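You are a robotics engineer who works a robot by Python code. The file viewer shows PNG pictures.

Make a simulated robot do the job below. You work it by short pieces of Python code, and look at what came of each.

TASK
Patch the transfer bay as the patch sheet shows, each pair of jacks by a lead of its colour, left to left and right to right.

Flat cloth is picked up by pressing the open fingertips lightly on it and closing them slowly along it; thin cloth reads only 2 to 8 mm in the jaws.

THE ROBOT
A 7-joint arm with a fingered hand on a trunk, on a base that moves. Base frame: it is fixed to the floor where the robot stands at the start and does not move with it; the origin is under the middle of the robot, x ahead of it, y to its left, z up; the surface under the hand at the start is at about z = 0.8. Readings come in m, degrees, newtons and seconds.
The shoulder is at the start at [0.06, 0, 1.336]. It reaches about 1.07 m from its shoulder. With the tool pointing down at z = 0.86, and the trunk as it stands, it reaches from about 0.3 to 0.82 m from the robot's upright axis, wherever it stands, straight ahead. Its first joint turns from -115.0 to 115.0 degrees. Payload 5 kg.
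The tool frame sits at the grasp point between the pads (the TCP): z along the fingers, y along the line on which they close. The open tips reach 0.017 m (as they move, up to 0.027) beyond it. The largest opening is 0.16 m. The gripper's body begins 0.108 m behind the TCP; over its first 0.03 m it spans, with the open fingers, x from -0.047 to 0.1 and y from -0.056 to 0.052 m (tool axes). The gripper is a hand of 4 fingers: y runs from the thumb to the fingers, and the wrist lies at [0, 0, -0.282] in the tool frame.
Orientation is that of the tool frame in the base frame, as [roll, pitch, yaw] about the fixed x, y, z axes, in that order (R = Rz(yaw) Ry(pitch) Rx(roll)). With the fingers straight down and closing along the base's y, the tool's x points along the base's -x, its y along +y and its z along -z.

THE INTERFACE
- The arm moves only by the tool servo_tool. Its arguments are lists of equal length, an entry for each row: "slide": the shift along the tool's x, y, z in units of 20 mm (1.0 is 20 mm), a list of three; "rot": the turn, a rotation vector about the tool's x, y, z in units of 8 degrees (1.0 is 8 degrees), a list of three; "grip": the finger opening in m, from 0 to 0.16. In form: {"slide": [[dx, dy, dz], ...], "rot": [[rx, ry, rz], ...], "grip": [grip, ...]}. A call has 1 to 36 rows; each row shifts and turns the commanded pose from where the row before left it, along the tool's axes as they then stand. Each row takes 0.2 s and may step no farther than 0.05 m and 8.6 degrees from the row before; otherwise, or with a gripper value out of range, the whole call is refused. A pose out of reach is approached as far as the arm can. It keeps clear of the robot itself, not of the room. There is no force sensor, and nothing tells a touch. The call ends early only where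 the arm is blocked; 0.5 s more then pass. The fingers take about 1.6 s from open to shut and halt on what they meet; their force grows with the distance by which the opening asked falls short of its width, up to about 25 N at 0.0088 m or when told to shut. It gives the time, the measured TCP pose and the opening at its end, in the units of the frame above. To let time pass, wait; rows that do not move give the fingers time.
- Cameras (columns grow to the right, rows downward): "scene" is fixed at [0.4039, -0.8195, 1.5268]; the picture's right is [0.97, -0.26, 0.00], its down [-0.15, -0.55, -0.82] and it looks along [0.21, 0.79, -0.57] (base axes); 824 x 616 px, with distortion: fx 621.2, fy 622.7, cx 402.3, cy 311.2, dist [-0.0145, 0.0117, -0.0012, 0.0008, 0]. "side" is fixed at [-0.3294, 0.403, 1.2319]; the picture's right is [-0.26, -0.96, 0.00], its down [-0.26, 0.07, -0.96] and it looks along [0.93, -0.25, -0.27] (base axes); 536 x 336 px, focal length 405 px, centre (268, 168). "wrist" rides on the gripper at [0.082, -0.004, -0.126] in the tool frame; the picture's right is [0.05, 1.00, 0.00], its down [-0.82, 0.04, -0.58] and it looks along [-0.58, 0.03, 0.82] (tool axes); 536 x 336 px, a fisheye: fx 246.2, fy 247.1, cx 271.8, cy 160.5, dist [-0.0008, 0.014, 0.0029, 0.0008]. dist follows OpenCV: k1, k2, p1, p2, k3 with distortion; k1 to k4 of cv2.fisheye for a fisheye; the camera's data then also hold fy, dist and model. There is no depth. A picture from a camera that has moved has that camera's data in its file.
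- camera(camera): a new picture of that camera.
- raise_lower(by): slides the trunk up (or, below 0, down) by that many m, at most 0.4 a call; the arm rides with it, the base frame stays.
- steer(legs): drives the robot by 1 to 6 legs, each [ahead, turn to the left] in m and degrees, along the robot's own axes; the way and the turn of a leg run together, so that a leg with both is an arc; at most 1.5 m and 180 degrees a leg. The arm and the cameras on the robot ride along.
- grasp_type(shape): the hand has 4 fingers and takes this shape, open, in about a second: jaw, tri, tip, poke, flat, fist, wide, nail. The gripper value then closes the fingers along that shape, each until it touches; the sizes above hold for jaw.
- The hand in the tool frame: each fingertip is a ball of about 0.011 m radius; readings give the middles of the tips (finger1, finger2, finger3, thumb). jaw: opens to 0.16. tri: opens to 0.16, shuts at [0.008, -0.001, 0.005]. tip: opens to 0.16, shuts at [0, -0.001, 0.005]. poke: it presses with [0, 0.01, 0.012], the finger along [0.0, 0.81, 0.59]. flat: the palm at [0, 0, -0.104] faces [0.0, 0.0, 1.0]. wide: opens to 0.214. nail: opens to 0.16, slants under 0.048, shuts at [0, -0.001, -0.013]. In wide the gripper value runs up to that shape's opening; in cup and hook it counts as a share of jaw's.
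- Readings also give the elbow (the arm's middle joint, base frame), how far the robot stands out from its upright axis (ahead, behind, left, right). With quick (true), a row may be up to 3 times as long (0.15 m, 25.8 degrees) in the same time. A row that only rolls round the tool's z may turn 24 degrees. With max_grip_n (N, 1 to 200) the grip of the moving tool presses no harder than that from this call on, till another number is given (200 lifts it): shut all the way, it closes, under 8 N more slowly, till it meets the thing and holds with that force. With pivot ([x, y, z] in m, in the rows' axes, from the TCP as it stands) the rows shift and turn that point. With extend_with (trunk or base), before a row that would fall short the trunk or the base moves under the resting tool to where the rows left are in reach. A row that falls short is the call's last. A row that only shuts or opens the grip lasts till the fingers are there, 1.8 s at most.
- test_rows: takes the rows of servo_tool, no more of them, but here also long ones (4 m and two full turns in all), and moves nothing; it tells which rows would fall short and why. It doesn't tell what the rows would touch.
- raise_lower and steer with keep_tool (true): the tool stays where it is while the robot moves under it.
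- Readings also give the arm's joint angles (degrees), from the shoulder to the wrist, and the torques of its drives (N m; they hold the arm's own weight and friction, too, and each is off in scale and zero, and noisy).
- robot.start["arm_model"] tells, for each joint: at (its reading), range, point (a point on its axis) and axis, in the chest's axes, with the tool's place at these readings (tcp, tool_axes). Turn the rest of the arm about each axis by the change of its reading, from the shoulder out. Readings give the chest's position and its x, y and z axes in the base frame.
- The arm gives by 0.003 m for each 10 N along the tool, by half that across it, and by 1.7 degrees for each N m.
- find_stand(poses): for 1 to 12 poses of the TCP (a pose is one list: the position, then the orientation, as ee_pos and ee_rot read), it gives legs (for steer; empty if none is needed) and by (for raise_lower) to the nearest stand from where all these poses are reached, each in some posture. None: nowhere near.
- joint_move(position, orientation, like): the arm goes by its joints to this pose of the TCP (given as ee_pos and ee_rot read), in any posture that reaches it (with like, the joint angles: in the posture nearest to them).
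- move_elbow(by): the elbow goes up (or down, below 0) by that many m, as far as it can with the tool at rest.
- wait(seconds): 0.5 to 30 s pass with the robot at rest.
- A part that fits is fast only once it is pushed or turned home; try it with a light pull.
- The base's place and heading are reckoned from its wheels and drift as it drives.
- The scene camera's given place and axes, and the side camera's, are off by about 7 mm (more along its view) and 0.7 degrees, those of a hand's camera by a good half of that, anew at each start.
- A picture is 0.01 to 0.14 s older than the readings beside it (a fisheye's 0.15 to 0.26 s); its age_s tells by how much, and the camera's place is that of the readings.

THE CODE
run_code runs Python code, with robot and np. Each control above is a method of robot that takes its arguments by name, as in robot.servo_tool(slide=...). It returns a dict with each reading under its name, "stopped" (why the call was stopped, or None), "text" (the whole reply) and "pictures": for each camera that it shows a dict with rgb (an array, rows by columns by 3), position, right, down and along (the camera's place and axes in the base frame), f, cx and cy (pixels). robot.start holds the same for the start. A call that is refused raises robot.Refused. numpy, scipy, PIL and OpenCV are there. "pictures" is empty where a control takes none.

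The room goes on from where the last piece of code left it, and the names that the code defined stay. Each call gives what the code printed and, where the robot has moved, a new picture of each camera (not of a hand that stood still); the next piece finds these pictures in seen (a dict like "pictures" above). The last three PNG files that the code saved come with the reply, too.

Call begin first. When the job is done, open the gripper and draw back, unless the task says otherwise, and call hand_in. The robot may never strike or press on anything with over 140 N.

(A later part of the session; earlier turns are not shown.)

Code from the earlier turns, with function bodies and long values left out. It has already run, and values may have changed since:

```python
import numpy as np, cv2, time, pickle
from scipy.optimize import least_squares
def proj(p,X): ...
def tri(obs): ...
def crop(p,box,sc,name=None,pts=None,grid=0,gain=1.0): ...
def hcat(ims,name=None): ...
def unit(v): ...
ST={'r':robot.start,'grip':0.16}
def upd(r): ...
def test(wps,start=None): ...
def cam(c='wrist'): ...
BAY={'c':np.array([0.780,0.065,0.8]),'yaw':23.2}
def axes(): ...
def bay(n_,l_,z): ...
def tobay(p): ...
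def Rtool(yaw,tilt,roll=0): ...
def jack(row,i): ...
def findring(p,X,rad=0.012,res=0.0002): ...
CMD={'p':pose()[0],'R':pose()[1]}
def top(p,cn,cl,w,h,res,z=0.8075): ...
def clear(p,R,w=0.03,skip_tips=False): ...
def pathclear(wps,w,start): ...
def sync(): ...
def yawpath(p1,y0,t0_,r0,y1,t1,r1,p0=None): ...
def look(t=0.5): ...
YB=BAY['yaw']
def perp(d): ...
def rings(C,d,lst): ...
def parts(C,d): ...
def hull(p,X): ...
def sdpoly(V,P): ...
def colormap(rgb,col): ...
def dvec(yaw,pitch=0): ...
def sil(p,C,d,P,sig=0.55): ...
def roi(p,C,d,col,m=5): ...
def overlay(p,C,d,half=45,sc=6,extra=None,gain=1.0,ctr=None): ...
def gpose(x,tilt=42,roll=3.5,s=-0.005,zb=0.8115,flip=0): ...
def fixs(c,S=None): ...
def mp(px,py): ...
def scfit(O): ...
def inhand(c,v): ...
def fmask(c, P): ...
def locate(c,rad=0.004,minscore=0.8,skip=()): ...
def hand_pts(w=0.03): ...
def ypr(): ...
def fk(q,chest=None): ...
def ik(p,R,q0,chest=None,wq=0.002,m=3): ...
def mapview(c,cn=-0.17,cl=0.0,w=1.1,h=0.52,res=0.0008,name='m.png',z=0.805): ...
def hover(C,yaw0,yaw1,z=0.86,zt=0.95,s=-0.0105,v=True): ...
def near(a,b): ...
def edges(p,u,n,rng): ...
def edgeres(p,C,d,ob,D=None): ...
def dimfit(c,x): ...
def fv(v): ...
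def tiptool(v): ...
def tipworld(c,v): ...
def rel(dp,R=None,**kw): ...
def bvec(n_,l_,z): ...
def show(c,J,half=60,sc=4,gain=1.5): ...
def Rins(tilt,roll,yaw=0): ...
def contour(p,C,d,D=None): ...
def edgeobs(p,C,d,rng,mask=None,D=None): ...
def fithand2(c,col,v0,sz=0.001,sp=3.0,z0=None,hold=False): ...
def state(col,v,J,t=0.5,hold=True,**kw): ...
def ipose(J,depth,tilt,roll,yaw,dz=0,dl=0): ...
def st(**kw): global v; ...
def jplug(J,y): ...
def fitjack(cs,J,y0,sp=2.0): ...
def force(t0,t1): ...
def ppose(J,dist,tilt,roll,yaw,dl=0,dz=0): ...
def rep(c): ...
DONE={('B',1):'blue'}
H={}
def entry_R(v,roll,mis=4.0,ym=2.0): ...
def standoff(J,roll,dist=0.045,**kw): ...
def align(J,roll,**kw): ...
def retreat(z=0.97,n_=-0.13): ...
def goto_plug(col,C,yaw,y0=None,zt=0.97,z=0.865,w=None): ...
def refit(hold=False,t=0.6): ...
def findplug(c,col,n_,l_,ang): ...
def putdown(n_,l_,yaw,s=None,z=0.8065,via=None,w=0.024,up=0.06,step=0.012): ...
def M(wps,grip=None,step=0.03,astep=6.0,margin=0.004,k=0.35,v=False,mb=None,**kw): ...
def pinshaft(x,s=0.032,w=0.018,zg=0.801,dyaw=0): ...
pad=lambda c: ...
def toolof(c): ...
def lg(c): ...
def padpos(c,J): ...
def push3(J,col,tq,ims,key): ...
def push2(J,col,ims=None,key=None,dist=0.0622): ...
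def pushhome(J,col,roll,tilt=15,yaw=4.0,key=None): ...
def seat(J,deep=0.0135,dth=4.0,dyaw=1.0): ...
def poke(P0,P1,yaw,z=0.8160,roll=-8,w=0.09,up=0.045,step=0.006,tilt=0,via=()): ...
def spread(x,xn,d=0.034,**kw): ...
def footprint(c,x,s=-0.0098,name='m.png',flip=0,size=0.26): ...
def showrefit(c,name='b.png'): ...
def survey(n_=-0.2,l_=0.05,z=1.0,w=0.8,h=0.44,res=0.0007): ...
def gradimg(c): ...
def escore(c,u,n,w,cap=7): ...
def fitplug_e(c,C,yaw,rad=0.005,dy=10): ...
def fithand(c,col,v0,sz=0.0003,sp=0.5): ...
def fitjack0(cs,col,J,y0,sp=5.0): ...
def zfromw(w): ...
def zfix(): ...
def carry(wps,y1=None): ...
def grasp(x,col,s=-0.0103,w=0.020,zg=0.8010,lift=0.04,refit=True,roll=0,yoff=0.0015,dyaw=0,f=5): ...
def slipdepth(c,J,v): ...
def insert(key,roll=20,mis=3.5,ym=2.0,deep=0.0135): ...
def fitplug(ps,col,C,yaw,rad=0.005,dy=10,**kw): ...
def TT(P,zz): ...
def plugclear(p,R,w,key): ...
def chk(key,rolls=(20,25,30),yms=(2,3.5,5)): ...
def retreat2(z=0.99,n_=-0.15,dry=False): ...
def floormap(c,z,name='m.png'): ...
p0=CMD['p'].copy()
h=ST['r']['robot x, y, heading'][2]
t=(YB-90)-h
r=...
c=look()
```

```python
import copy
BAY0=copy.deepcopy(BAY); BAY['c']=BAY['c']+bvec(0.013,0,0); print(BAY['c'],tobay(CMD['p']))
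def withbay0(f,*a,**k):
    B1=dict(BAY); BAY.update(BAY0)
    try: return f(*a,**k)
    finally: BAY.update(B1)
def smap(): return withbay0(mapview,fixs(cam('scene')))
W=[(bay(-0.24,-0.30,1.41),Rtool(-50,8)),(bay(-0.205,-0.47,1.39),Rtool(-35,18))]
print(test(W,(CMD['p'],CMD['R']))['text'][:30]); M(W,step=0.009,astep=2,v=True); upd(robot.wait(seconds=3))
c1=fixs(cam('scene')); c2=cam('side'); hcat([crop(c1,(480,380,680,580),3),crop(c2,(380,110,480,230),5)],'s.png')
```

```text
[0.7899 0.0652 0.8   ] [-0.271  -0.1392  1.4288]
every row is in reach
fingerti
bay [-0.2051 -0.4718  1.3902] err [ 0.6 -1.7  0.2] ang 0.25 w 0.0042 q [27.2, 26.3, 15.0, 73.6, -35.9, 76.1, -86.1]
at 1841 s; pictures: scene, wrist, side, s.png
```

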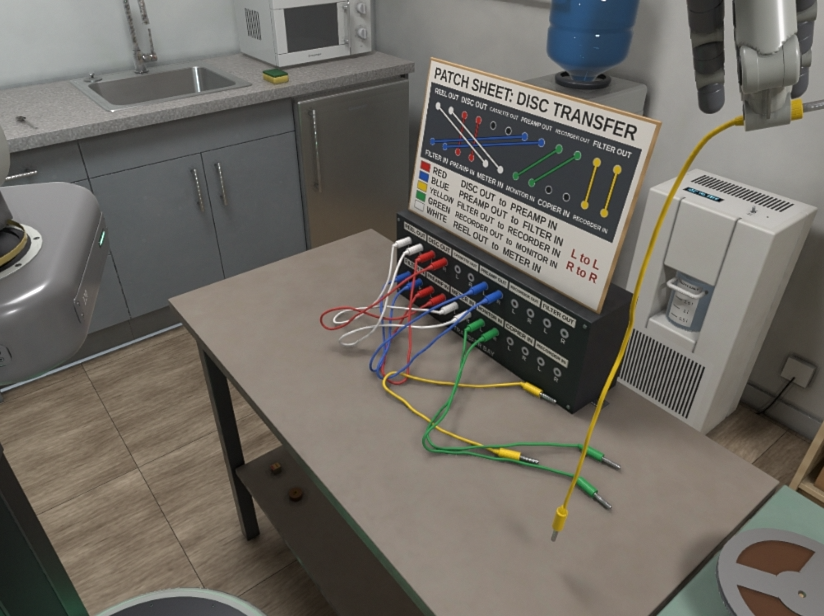

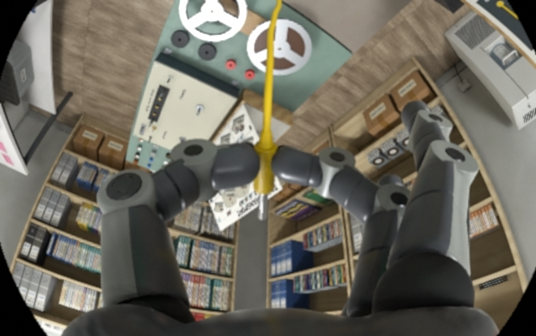

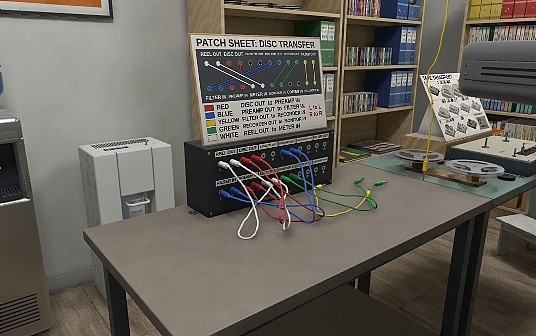

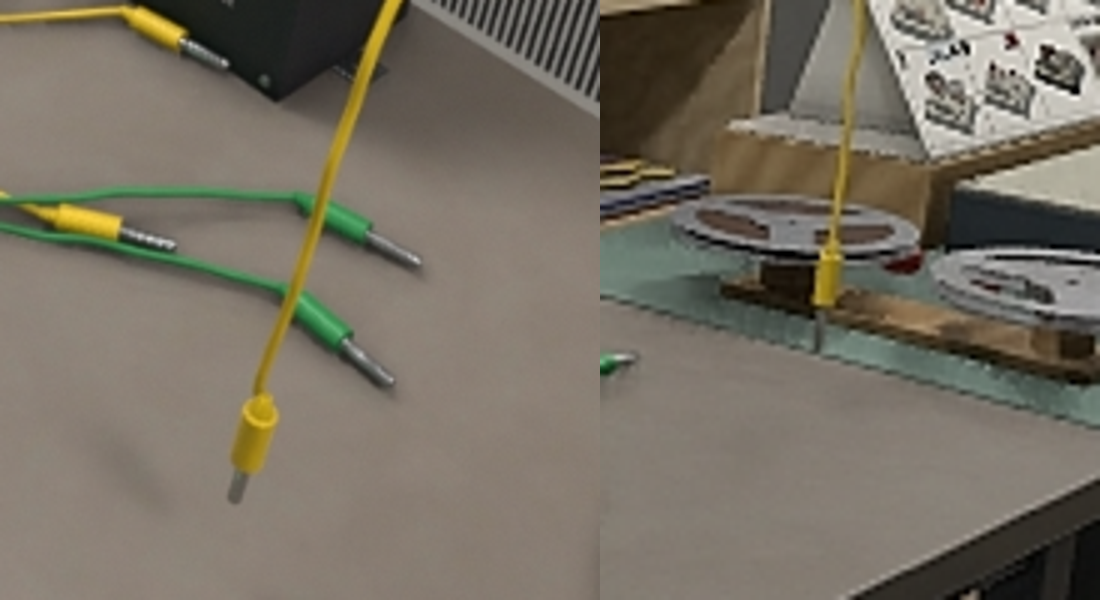

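```python
T=withbay0(tobay,tri([(c1,(558,547)),(c2,(423.5,180.5))])[0]); print(T, tobay(CMD['p']))
P=CMD['p']+bvec(0,-0.02,0)
M([(P,None)],step=0.004); M([(P+[0,0,0.80-T[2]-0.003],None)],step=0.005); b=tobay(CMD['p']); print(b)
M([(bay(b[0],b[1]+0.065,b[2]-0.04),Rtool(-28,16)),(bay(b[0],b[1]+0.16,b[2]-0.12),Rtool(-15,12)),(bay(-0.19,-0.24,1.10),Rtool(5,5)),(bay(-0.17,-0.16,1.0),Rtool(YB,0))],step=0.008,astep=2,v=True); H['yaw']=YB
r=upd(robot.raise_lower(by=-0.195,keep_tool=True)); print(r['stopped'],tobay(r['ee_pos']),r['chest position'],r['joint angles']); sync()
```

```text
[-0.2317 -0.4061  0.8402] [-0.205  -0.4706  1.3901]
[-0.2047 -0.4906  1.3469]
bay [-0.1695 -0.1593  1.0029] err [0.2 0.9 2.9] ang 0.34 w 0.0042 q [11.0, 49.8, 24.4, 99.5, -42.1, 43.5, -93.4]
None [-0.1687 -0.1604  1.0024] [0.0815, -0.227, 1.157] [17.1, 31.7, 32.6, 97.4, -37.6, 66.4, -108.5]
at 1865 s; pictures: scene, wrist, side
```

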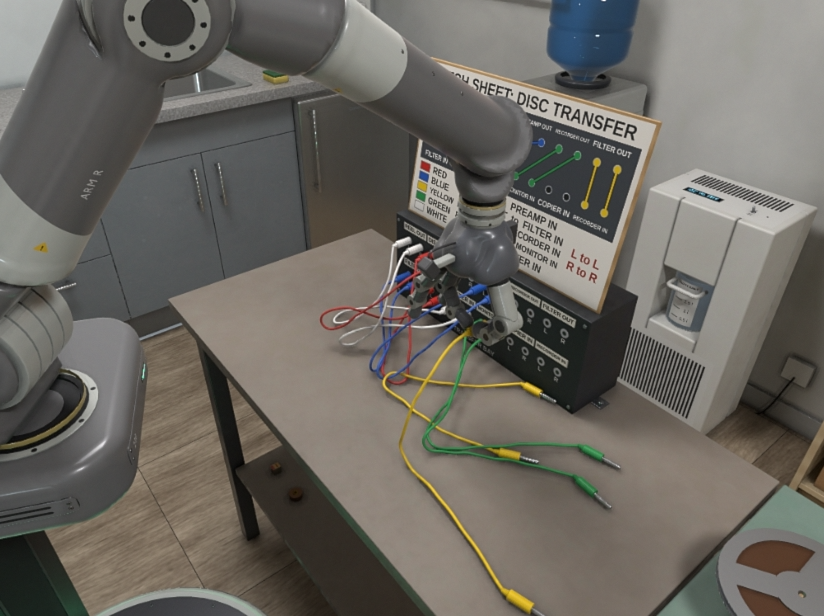

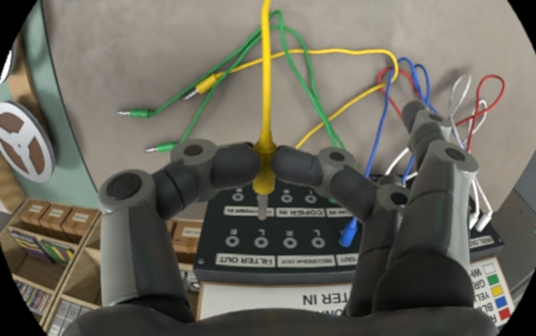

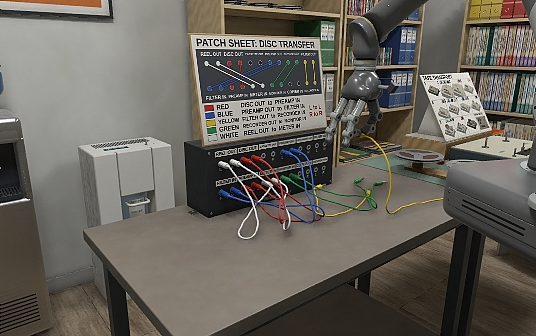

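```python
CS=[]
for n_,l_,z_,rl in ((-0.15,-0.16,0.99,0),(-0.14,-0.11,0.98,10),(-0.13,-0.17,0.94,15),(-0.13,-0.20,0.92,5)):
    M([(bay(n_,l_,z_),Rtool(YB,4,rl))],step=0.012,astep=4); CS.append(look(0.8))
def relocal(CS,rad):
    O=[]
    for c in CS:
        for row in 'TB':
            for i in range(1,13):
                if (row,i) in DONE: continue
                X=jack(row,i); uv=proj(c,X)[0]
                if not(25<uv[0]<510 and 12<uv[1]<315): continue
                if unit(X-c['position'])@axes()[0]<0.3: continue
                u,s=findring(c,X,rad)
                if s>0.8: O.append((c,row,i,u))
    c0,y0,zb,zt=BAY['c'].copy(),BAY['yaw'],BAY['zb'],BAY['zt']; piv=bay(0,-0.13,0.8)
    def setb(x):
        BAY['yaw']=y0+x[2]; n,l=axes(); BAY['c']=piv+n*x[0]+l*(x[1]+0.13); BAY['c'][2]=0.8; BAY['zb']=zb+x[3]; BAY['zt']=zt+x[3]
    def res(x):
        setb(x); return np.r_[np.concatenate([proj(c,jack(r,i))[0]-u for c,r,i,u in O])/0.5,x[3]/0.0005]
    s=least_squares(res,np.zeros(4),loss='soft_l1',x_scale=[0.001,0.001,0.3,0.001]); r=res(s.x)[:-1]*0.5
    print(len(O),'shift',np.round(s.x*[1000,1000,1,1000],2),'rms px %.2f'%np.sqrt(np.mean(r**2))); return O
O=relocal(CS,0.007); O=relocal(CS,0.004); print(BAY)
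hcat([crop(c,(170,150,370,300),2,pts=np.array([proj(c,jack(r,i))[0] for r in 'TB' for i in range(8,13)])) for c in CS],'a.png')
```

```text
21 shift [0.11 1.56 0.58 0.15] rms px 0.43
21 shift [-0.08 -0.01 -0.01  0.06] rms px 0.43
{'c': array([0.7882, 0.0662, 0.8   ]), 'yaw': np.float64(23.50763000289784), 'pitch': np.float64(0.036000543035636164), 'zb': np.float64(0.8662880347620554), 'zt': np.float64(0.9463445848830372)}
at 1874 s; pictures: scene, wrist, side, a.png
```

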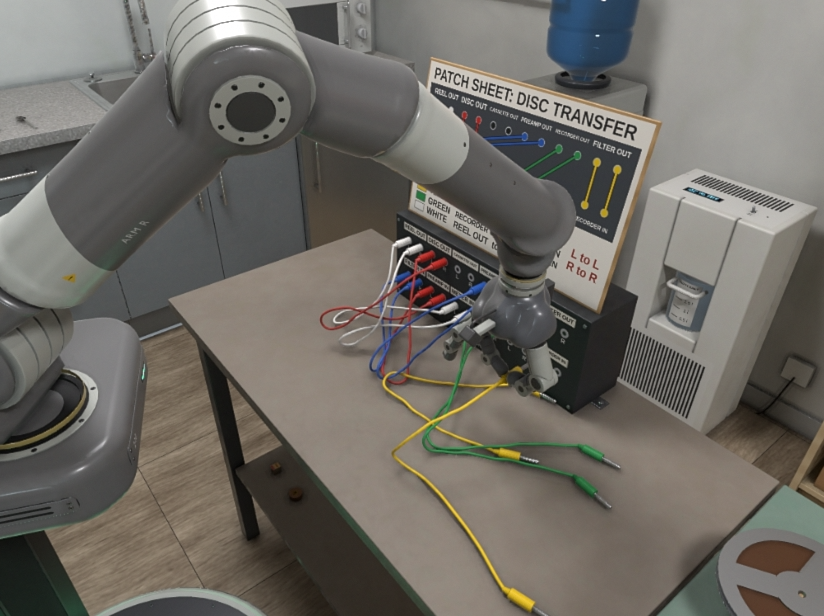

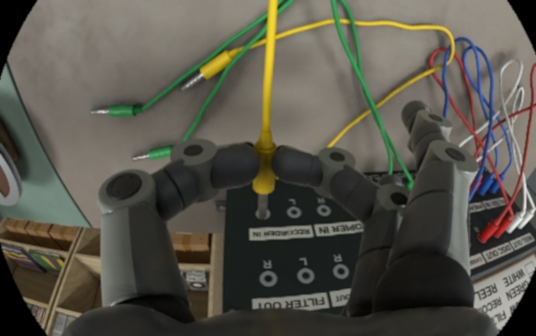

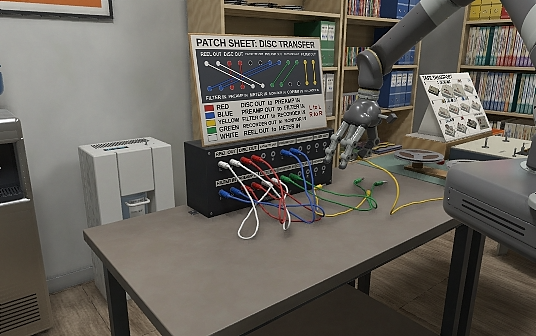

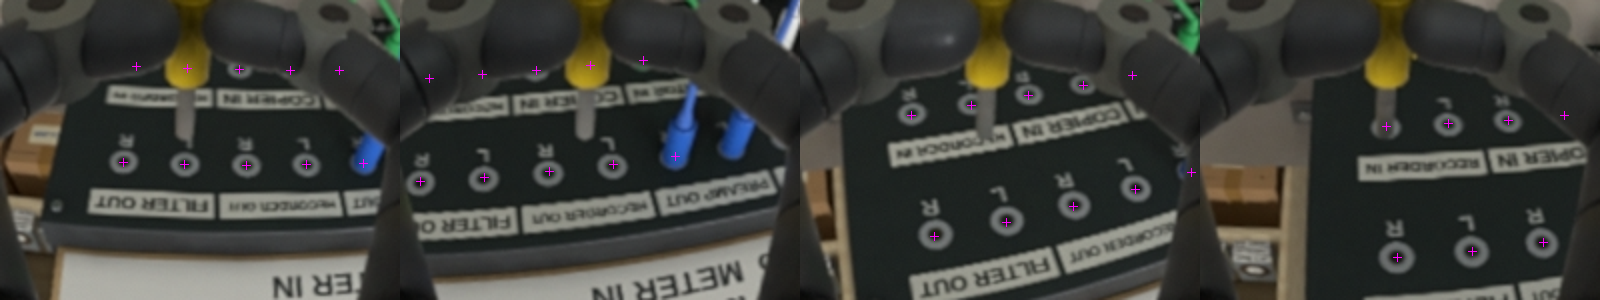

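```python
YB=float(BAY['yaw']); H['yaw']=YB
M([(bay(-0.14,-0.165,0.925),Rtool(YB,0))],step=0.012); ok=carry([(-0.14,-0.165,0.92,YB)]); chk(('B',11),(18,),(2,2.5))
if ok: ok=insert(('B',11),roll=18,ym=2.5,deep=0.0125)
```

```text
bay [-0.1399 -0.1651  0.9203] err [ 0.1 -0.1  0.3] ang 0.42 w 0.0042 q [12.2, 41.8, 27.9, 93.3, -39.6, 59.7, -104.4]
refit [-8.8  -0.83 -6.31 -0.5   0.33] tip [-54.   -1.2  -6.6] e 0.79 w 0.0042
tip moved 0.4 mm
18 2 [ 3.3 18.   2.4] [[43.9, 7.1, 24.0], [42.6, 6.5, 24.1], [39.8, 3.4, 26.8]]
18 2.5 [ 3.3 18.   2.9] [[43.8, 7.1, 24.0], [42.4, 6.5, 24.1], [39.7, 4.2, 26.8]]
bay [-0.0984 -0.1582  0.8589] err [-0.7  2.2 -0.9] ang 0.54 w 0.0042 q [21.6, 57.0, 36.0, 82.9, -30.6, 58.7, -120.1]
tip [[-15.3, -0.3, 1.5], [-8.3, -0.8, 0.7], [-4.2, -0.0, 0.1], [-1.3, -0.4, 0.4], [3.4, 1.5, -0.9], [3.6, 0.4, -0.1]] [ 5.5 -0.5  0.1] v [-9.21 -0.78 -6.26 -0.3   0.16] rings 4
entered: F [ 0.2 -1.9  0.6] slip -0.2 depth 5.7
seat: F [ 3.2 -0.3 -0.2] slip -0.5 depth 8.9 off [ 0.8 -1.8 -3.9] clear 5.6
seat: F [ 3.6  1.8 -0.1] slip 1.7 depth 8.2 off [ 1.1 -2.5 -2.7] clear 4.6
SEATED
at 1893 s; pictures: scene, wrist, side, d.png, b.png
```

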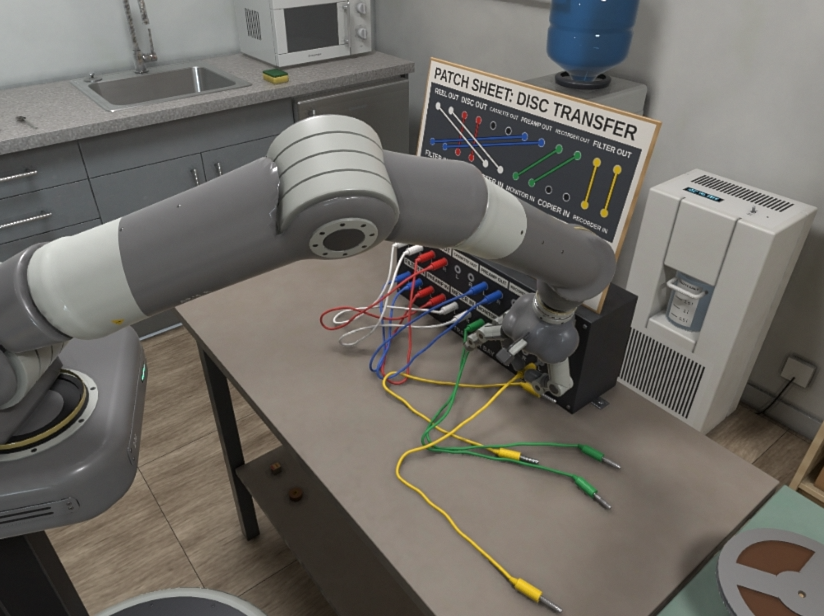

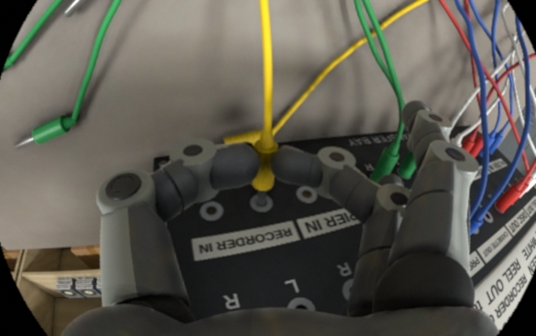

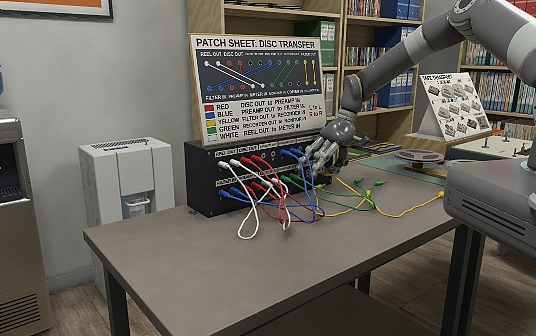

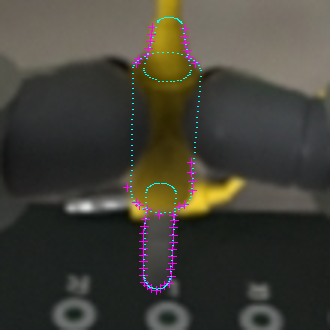

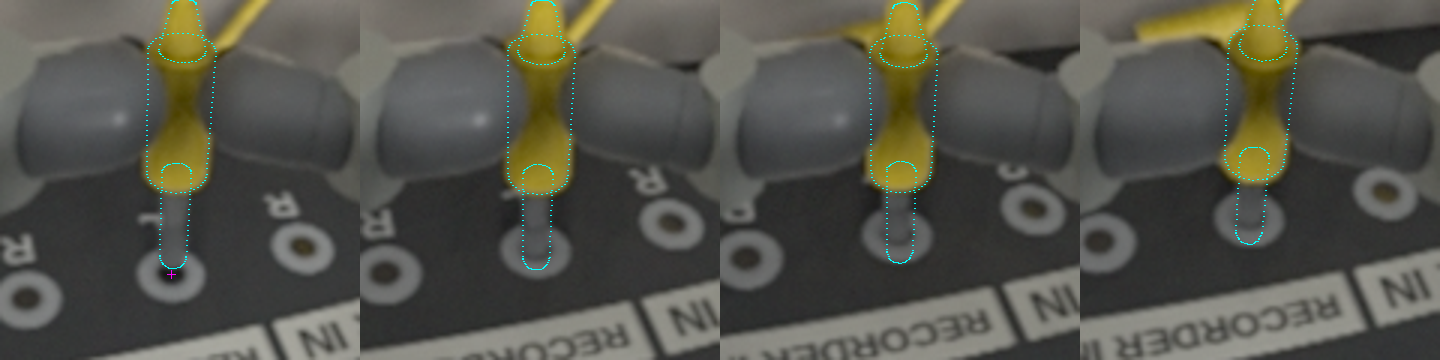

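```python
ok=pushhome(jack('B',11),'yellow',18,key=('B',11)); print(ok)
if ok: retreat2()
```

```text
released: depth 7.1 yaw 1.2 e 0.25
start: pad [-55.6  -0.5   0.6] F [3.  0.2 0.5] w 0.0012
push (pad,F,w) [(-51.3, 13.3, 0.0012), (-42.6, 12.7, 0.0012), (-39.5, 16.3, 0.0012), (-39.0, 22.6, 0.0013)] lat [-0.3 -0.2]
final depth 29.6 e 0.24
True
{('T', 8): 8.4, ('B', 11): 2.1}
at 1919 s; pictures: scene, wrist, side, c.png
```

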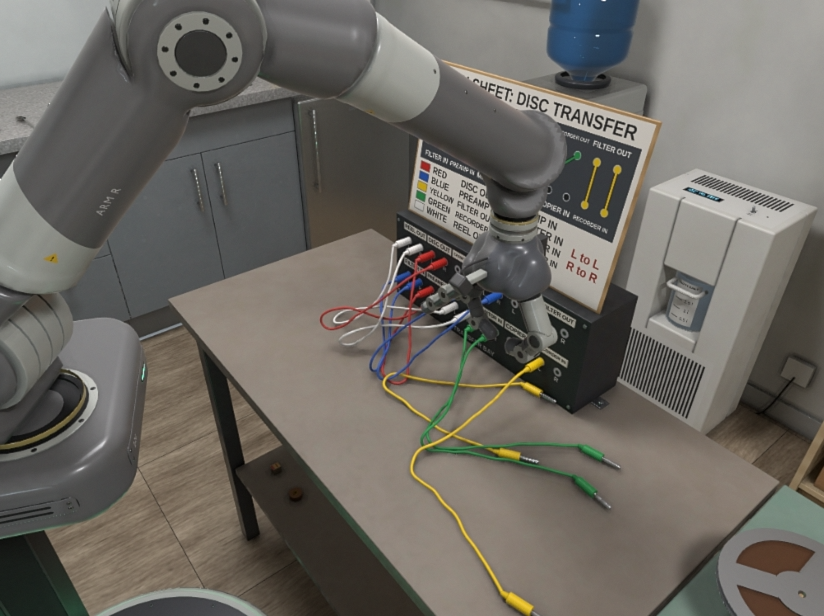

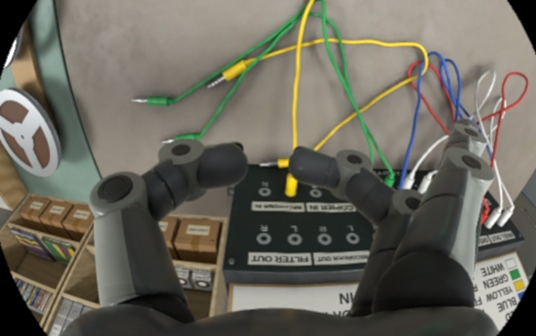

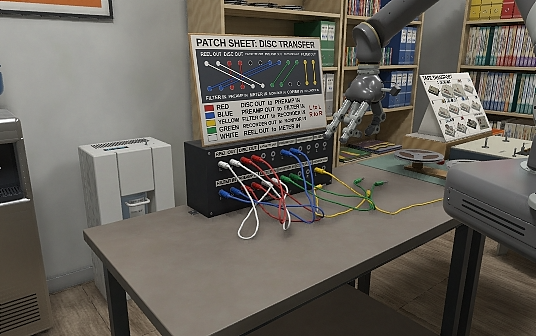

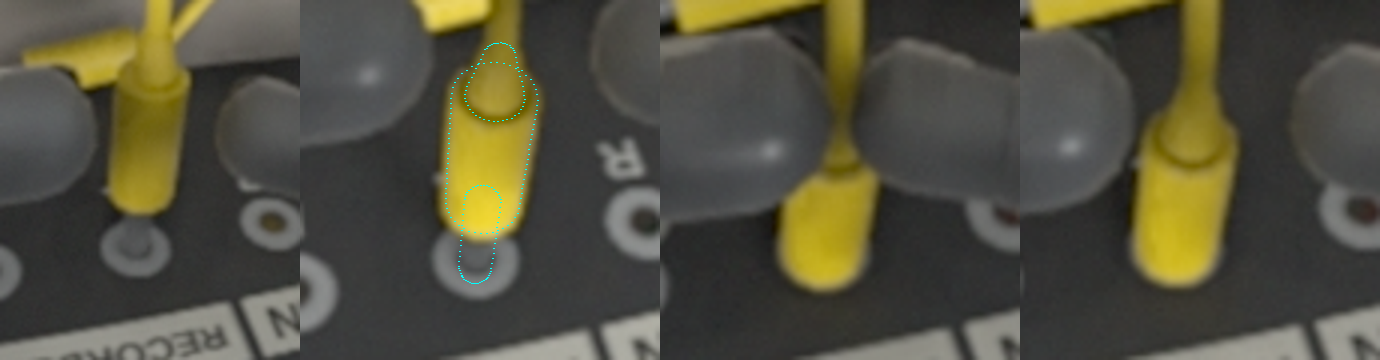

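```python
cS=survey(-0.2,-0.24,z=1.02); mapview(cS,-0.18,-0.22,0.6,0.44,0.0005)
```

```text
at 1924 s; pictures: scene, wrist, side, m.png
```

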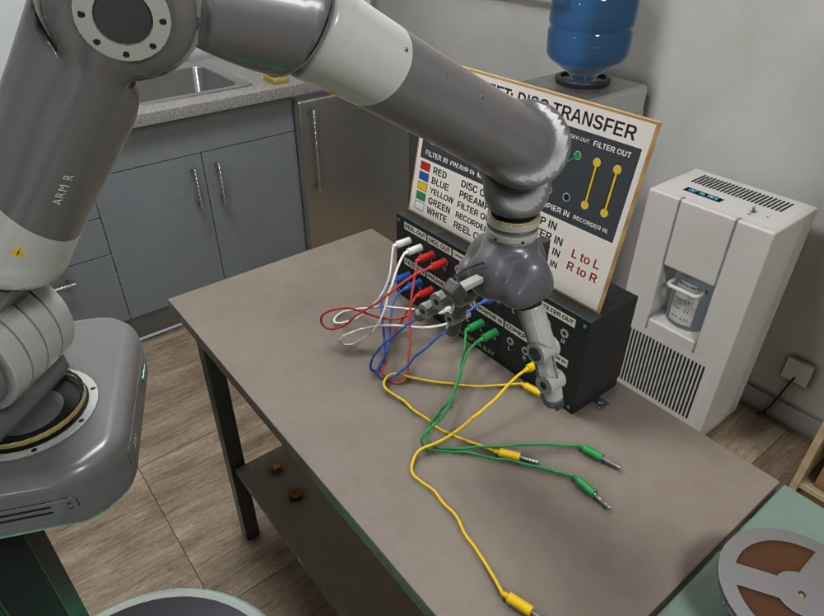

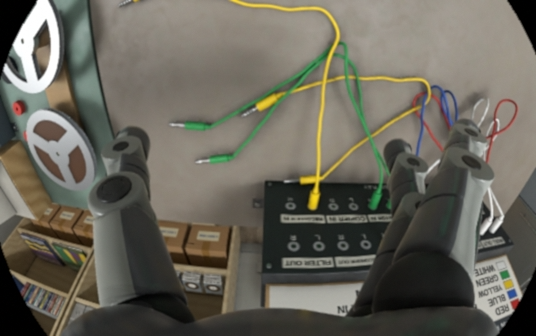

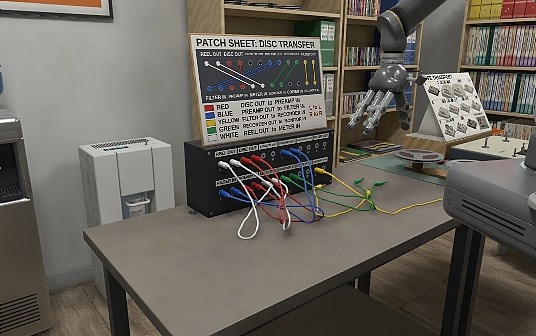

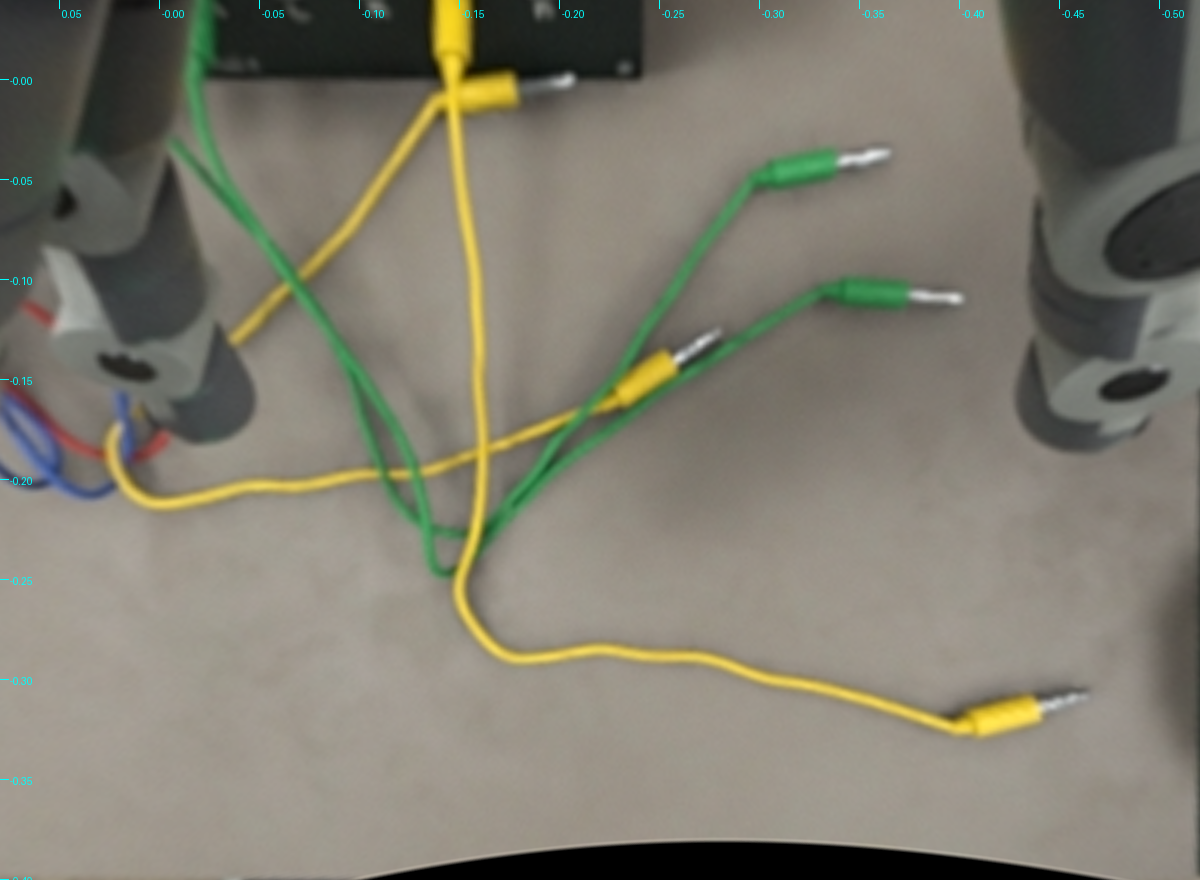

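```python
ft=np.array([0,-0.0575,0.004]); Rt=Rtool(YB-180,-25,12)
def TH(n_,l_,z): return bay(n_,l_,z)-Rt@ft
for q in ((-0.10,-0.115,0.93),(-0.05,-0.108,0.88),(-0.047,-0.106,0.8145),(-0.14,-0.128,0.8145)):
    p=TH(*q); print(q,np.round(clear(p,Rt,0.09)*1000,1),{k:round(plugclear(p,Rt,0.09,k)*1000,1) for k in DONE if plugclear(p,Rt,0.09,k)<0.025},np.round(tobay(p+Rt@np.array([0,0.0555,0.006])),3))
p0=CMD['p'].copy(); W=yawpath(bay(-0.24,-0.2,1.02),YB,0,0,YB-180,0,0,p0=p0)+[(TH(-0.12,-0.115,0.97),Rt),(TH(-0.05,-0.108,0.88),Rt),(TH(-0.047,-0.106,0.8145),Rt),(TH(-0.14,-0.128,0.8145),Rt)]
print(test(W,(CMD['p'],CMD['R']))['text'][:60])
```

```text
(-0.1, -0.115, 0.93) [127.1  79.9  86.4] {} [-0.099 -0.226  0.952]
(-0.05, -0.108, 0.88) [77.1 28.8 27.7] {('B', 8): 19.8, ('T', 8): 20.5} [-0.049 -0.219  0.902]
(-0.047, -0.106, 0.8145) [11.6 -1.8 13.2] {('B', 8): 7.6} [-0.046 -0.217  0.836]
(-0.14, -0.128, 0.8145) [ 11.6  91.2 106.2] {} [-0.139 -0.239  0.836]
every row is in reach
fingertips at the last pose, as now be
at 1924 s; pictures: scene, wrist, side
```

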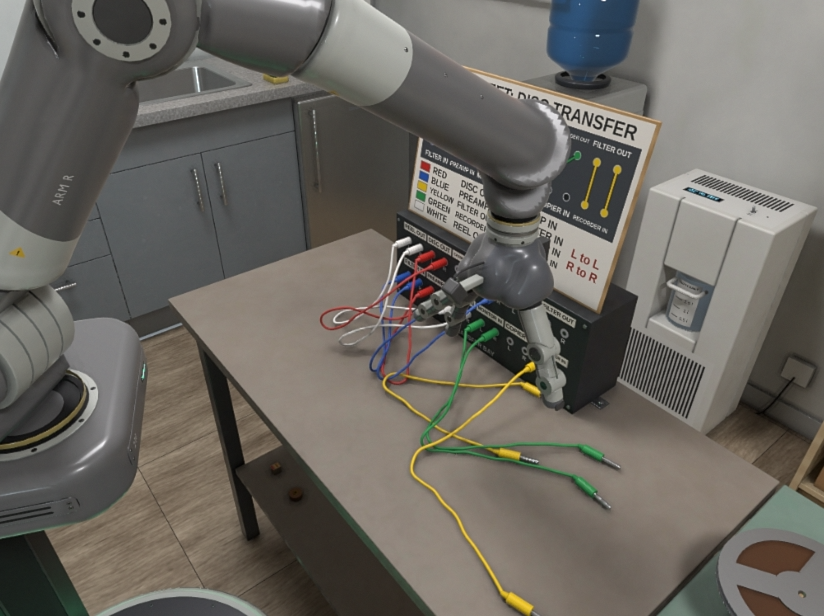

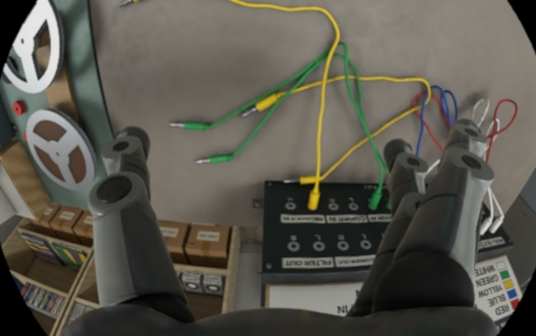

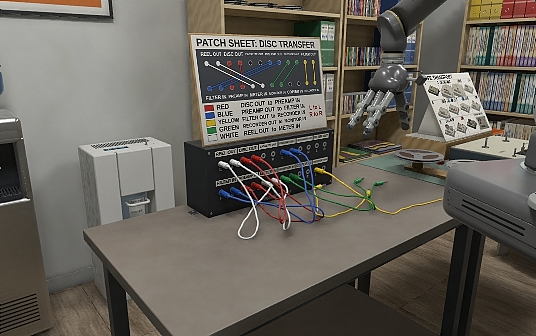

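```python
Rt=Rtool(YB-180,-35,10)
for q in ((-0.05,-0.108,0.88),(-0.047,-0.106,0.8145),(-0.14,-0.128,0.8145)):
    p=TH(*q); print(q,np.round(clear(p,Rt,0.09)*1000,1),{k:round(plugclear(p,Rt,0.09,k)*1000,1) for k in DONE if plugclear(p,Rt,0.09,k)<0.025},np.round(tobay(p+Rt@np.array([0,0.0555,0.006])),3))
p0=CMD['p'].copy(); W=yawpath(bay(-0.24,-0.2,1.02),YB,0,0,YB-180,0,0,p0=p0)+[(TH(-0.12,-0.115,0.97),Rt),(TH(-0.052,-0.108,0.87),Rt)]
print(test(W+[(TH(-0.047,-0.106,0.8145),Rt),(TH(-0.14,-0.128,0.8145),Rt)],(CMD['p'],CMD['R']))['text'][:30])
M(W,grip=0.09,max_grip_n=200,v=True); H['yaw']=YB-180
M([(TH(-0.047,-0.106,0.826),Rt)],step=0.008,margin=0.0,v=True); c=look(); print(tobay(c['tp2']+c['tR2']@c['tips'][3]),c['tips'][3])
```

```text
(-0.05, -0.108, 0.88) [76.4 36.5 56.1] {('B', 8): 21.0} [-0.049 -0.22   0.898]
(-0.047, -0.106, 0.8145) [10.9 27.  42. ] {('B', 8): 14.4} [-0.046 -0.218  0.833]
(-0.14, -0.128, 0.8145) [ 10.9 120.  135. ] {} [-0.139 -0.24   0.833]
every row is in reach
fingerti
bay [-0.0567 -0.1615  0.885 ] err [-3.2  1.4  1.8] ang 0.40 w 0.0909 q [-11.2, 39.0, -0.9, 110.9, 6.2, -6.7, 71.5]
bay [-0.0511 -0.1612  0.839 ] err [-2.   0.  -0.2] ang 0.21 w 0.0909 q [-10.9, 45.0, -0.3, 108.8, 7.8, -11.4, 72.2]
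[-0.0474 -0.1051  0.8258] [-0.0002 -0.0575  0.0049]
at 1936 s; pictures: scene, wrist, side
```

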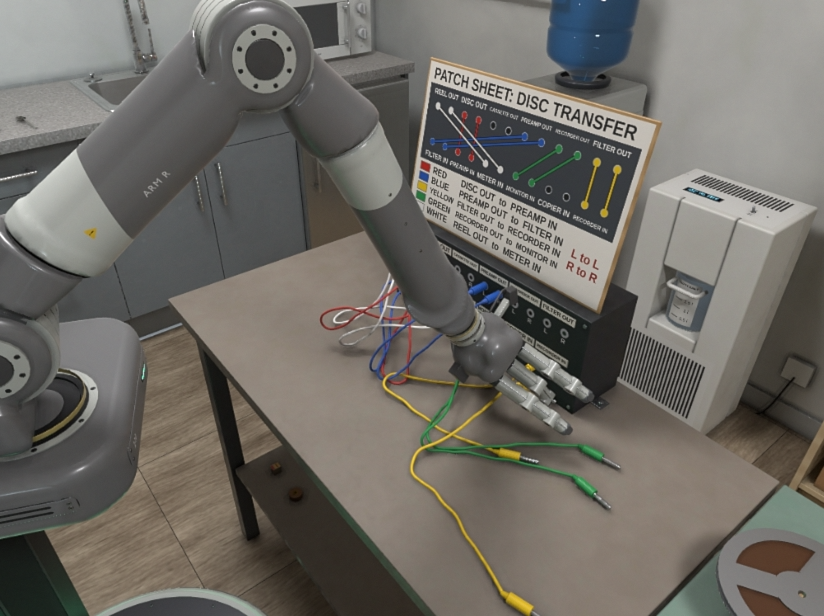

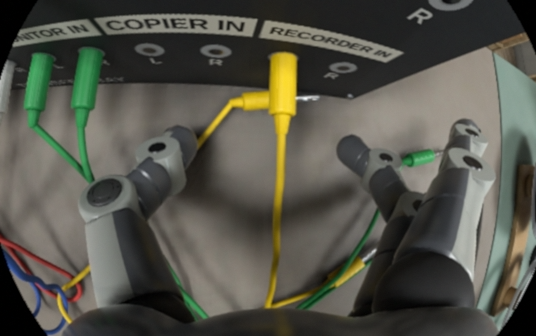

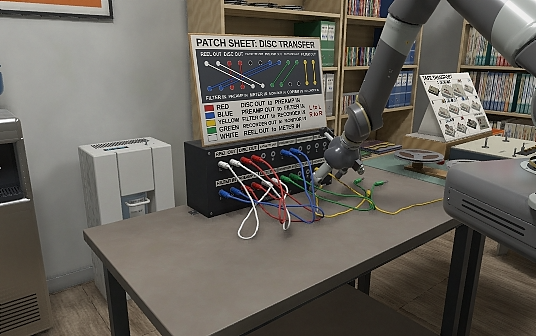

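```python
M([(TH(-0.041,-0.104,0.824),Rt),(TH(-0.041,-0.104,0.8135),Rt)],step=0.005,margin=-0.01,mb=0.004,k=0); c=look(); print(tobay(c['tp2']+c['tR2']@c['tips'][3]))
M([(TH(-0.09,-0.112,0.8135),Rt)],step=0.005,margin=-0.01,mb=0.004,k=0,v=True); c=look(); print(tobay(c['tp2']+c['tR2']@c['tips'][3]))
```

```text
[-0.0399 -0.1037  0.8168]
bay [-0.0896 -0.1683  0.8285] err [2.5 0.9 1.8] ang 0.74 w 0.0894 q [-6.0, 43.8, 2.7, 115.4, 5.3, -18.0, 74.8]
[-0.0861 -0.1143  0.8181]
at 1941 s; pictures: scene, wrist, side
```

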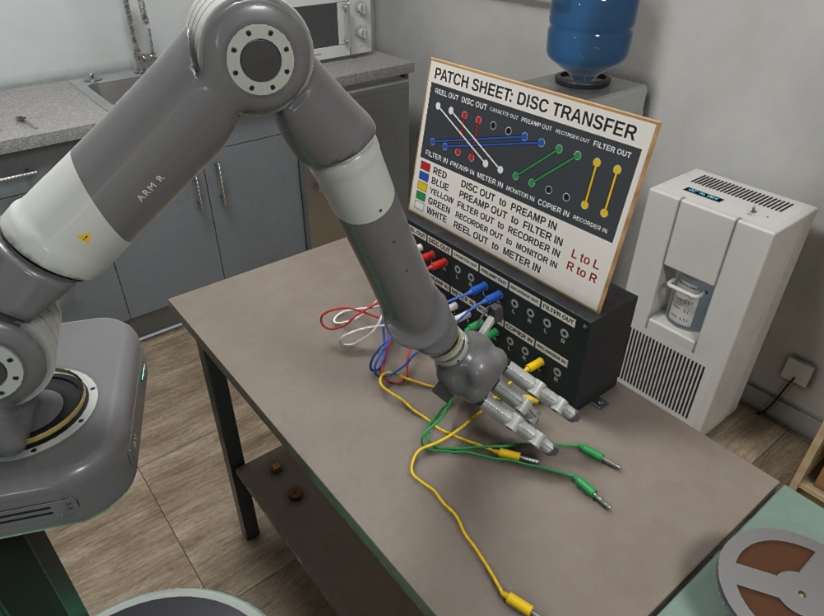

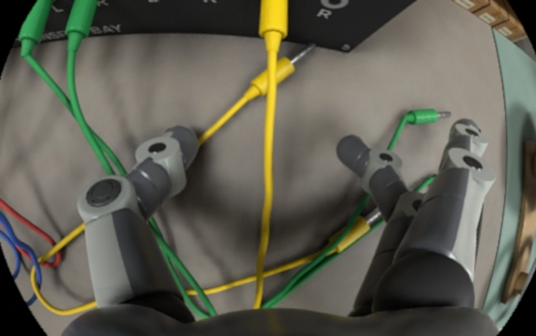

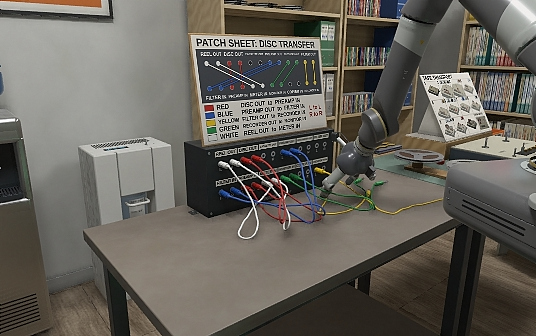

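```python
M([(TH(-0.093,-0.113,0.8165),Rt),(TH(-0.155,-0.135,0.8165),Rt)],step=0.005,margin=-0.01,mb=0.004,k=0,v=True); c=look(); print(tobay(c['tp2']+c['tR2']@c['tips'][3]))
```

```text
bay [-0.1556 -0.1921  0.8303] err [ 2.  -0.3  0.6] ang 0.29 w 0.091 q [0.6, 40.2, 4.0, 125.3, 0.0, -24.8, 78.2]
[-0.1514 -0.1366  0.818 ]
at 1945 s; pictures: scene, wrist, side
```

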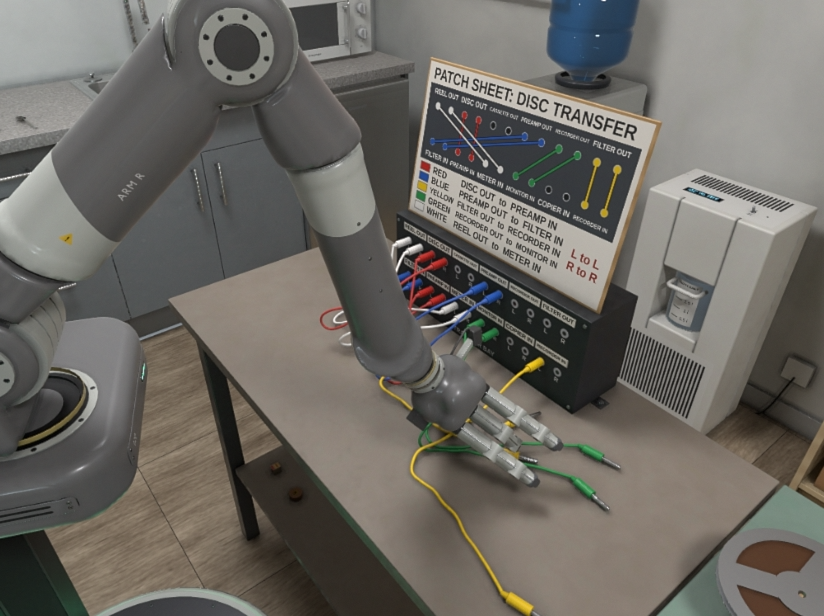

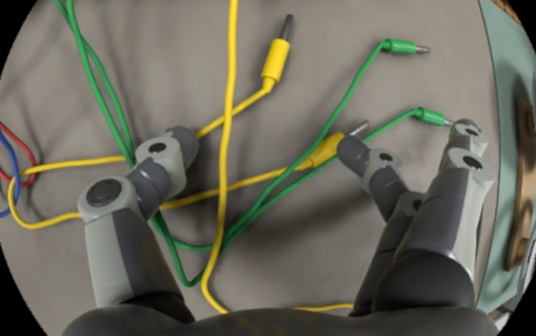

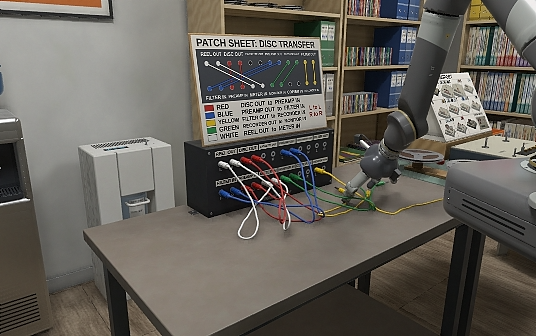

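```python
M([(TH(-0.15,-0.135,0.86),Rt)],step=0.01,margin=-0.01,k=0.3); M([(TH(-0.15,-0.135,0.93),Rt),(bay(-0.2,-0.2,0.98),Rtool(YB-180,0))],v=True)
cS=survey(-0.18,-0.24,z=1.01); mapview(cS,-0.16,-0.22,0.5,0.36,0.0004); print(ST['r']['joint angles'])
```

```text
bay [-0.1984 -0.1985  0.9805] err [0.9 2.  0.5] ang 0.11 w 0.0899 q [4.5, 28.0, 9.3, 101.5, -21.7, 59.7, 58.2]
[31.2, 36.7, 43.1, 93.4, -47.8, 71.9, -113.1]
at 1960 s; pictures: scene, wrist, side, m.png
```

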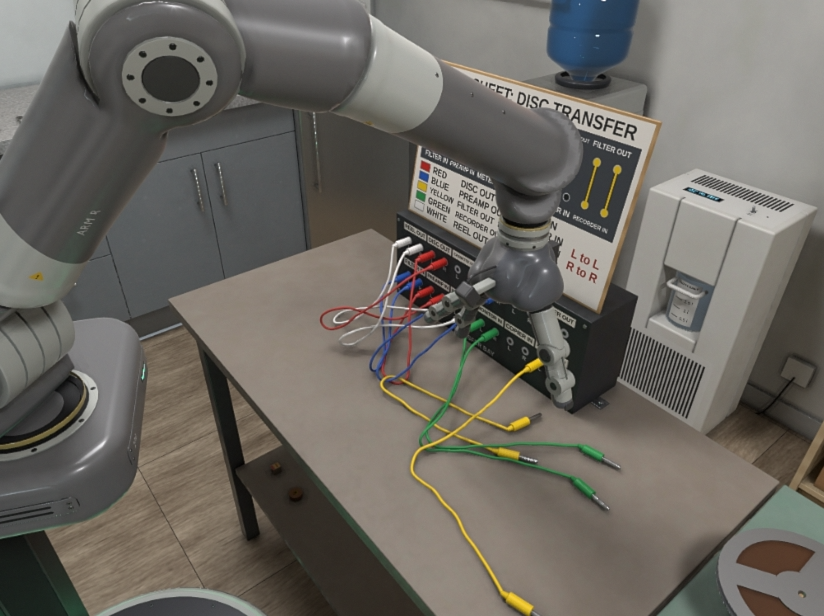

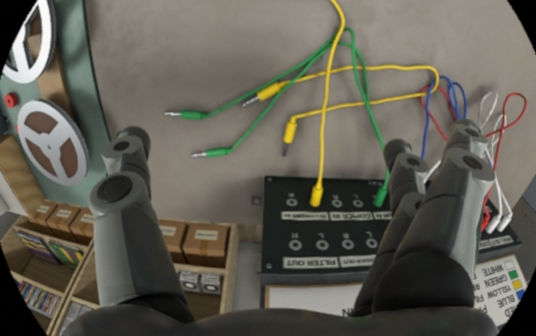

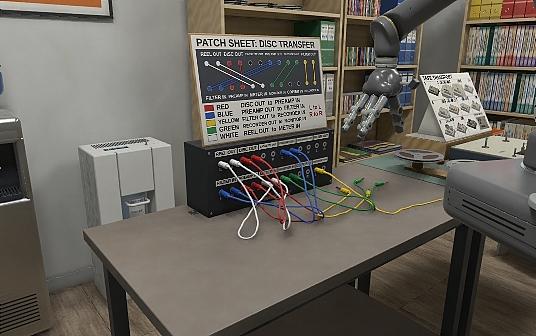

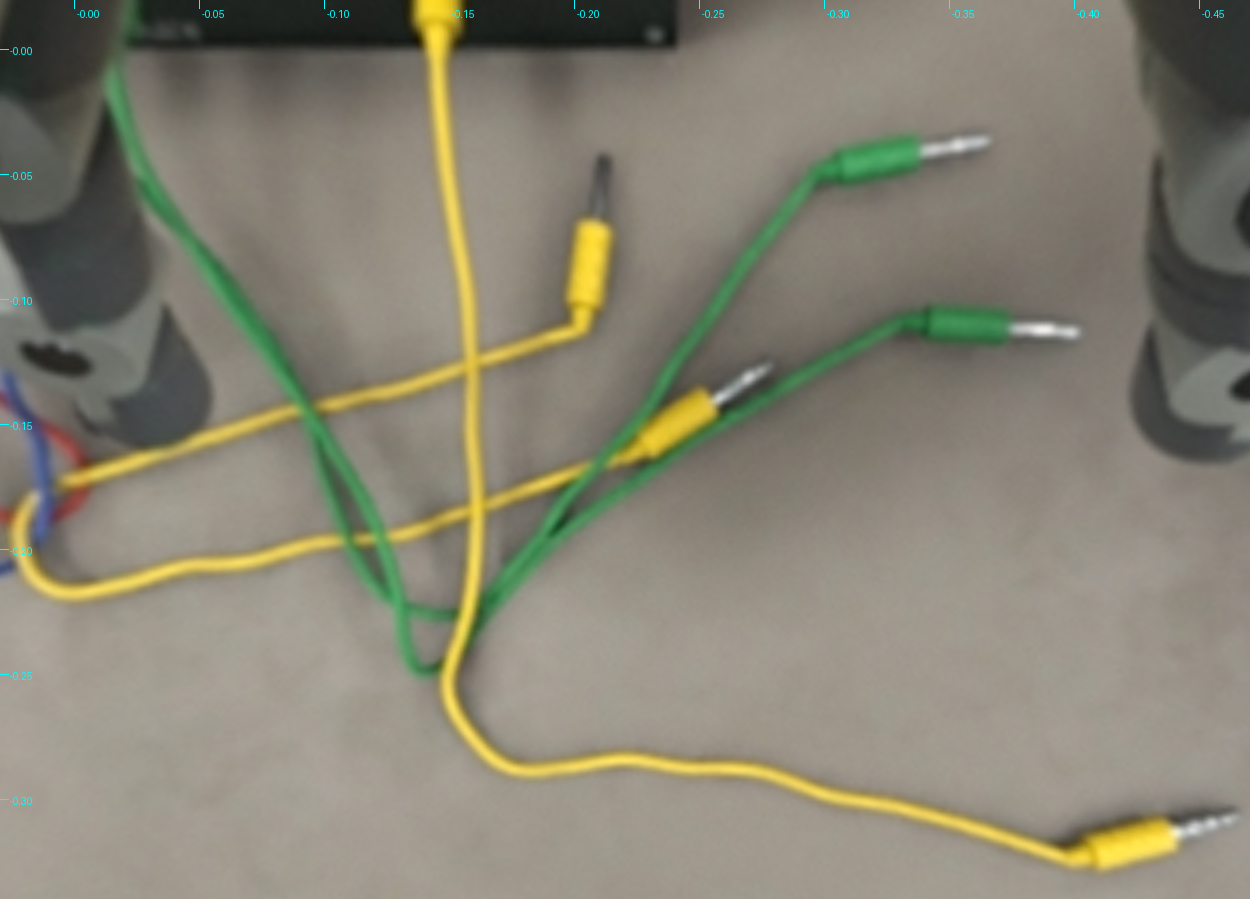

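```python
x=findplug(cS,'yellow',-0.086,-0.206,83)
R=Rtool(x[3],0); p=x[:3]-dvec(x[3])*0.0103
for z in (0.88,0.85,0.80):
    p[2]=z; print(np.round(clear(p,R,0.02)*1000,1),{k:round(plugclear(p,R,0.02,k)*1000,1) for k in DONE if plugclear(p,R,0.02,k)<0.025})
x=goto_plug('yellow',x[:3],x[3],w=0.02,z=0.865,zt=0.96); footprint(H['c'],x)
```

```text
yellow [-0.0883 -0.2059] yaw 15.3 e 0.02
[80.  40.2 64.5] {}
[50.  40.2 66.9] {('B', 8): 15.8}
[ 0.  40.2 71.4] {('B', 11): 19.2}
bay [-0.0986 -0.2058  0.8628] err [ 0.6 -1.3 -2.2] ang 0.24 w 0.0199 q [16.4, 55.5, 34.4, 81.4, -52.1, 63.6, -95.1]
yellow at [-0.0869 -0.2054  0.8078] yaw 15.4 e 0.04
at 1966 s; pictures: scene, wrist, side, m.png
```

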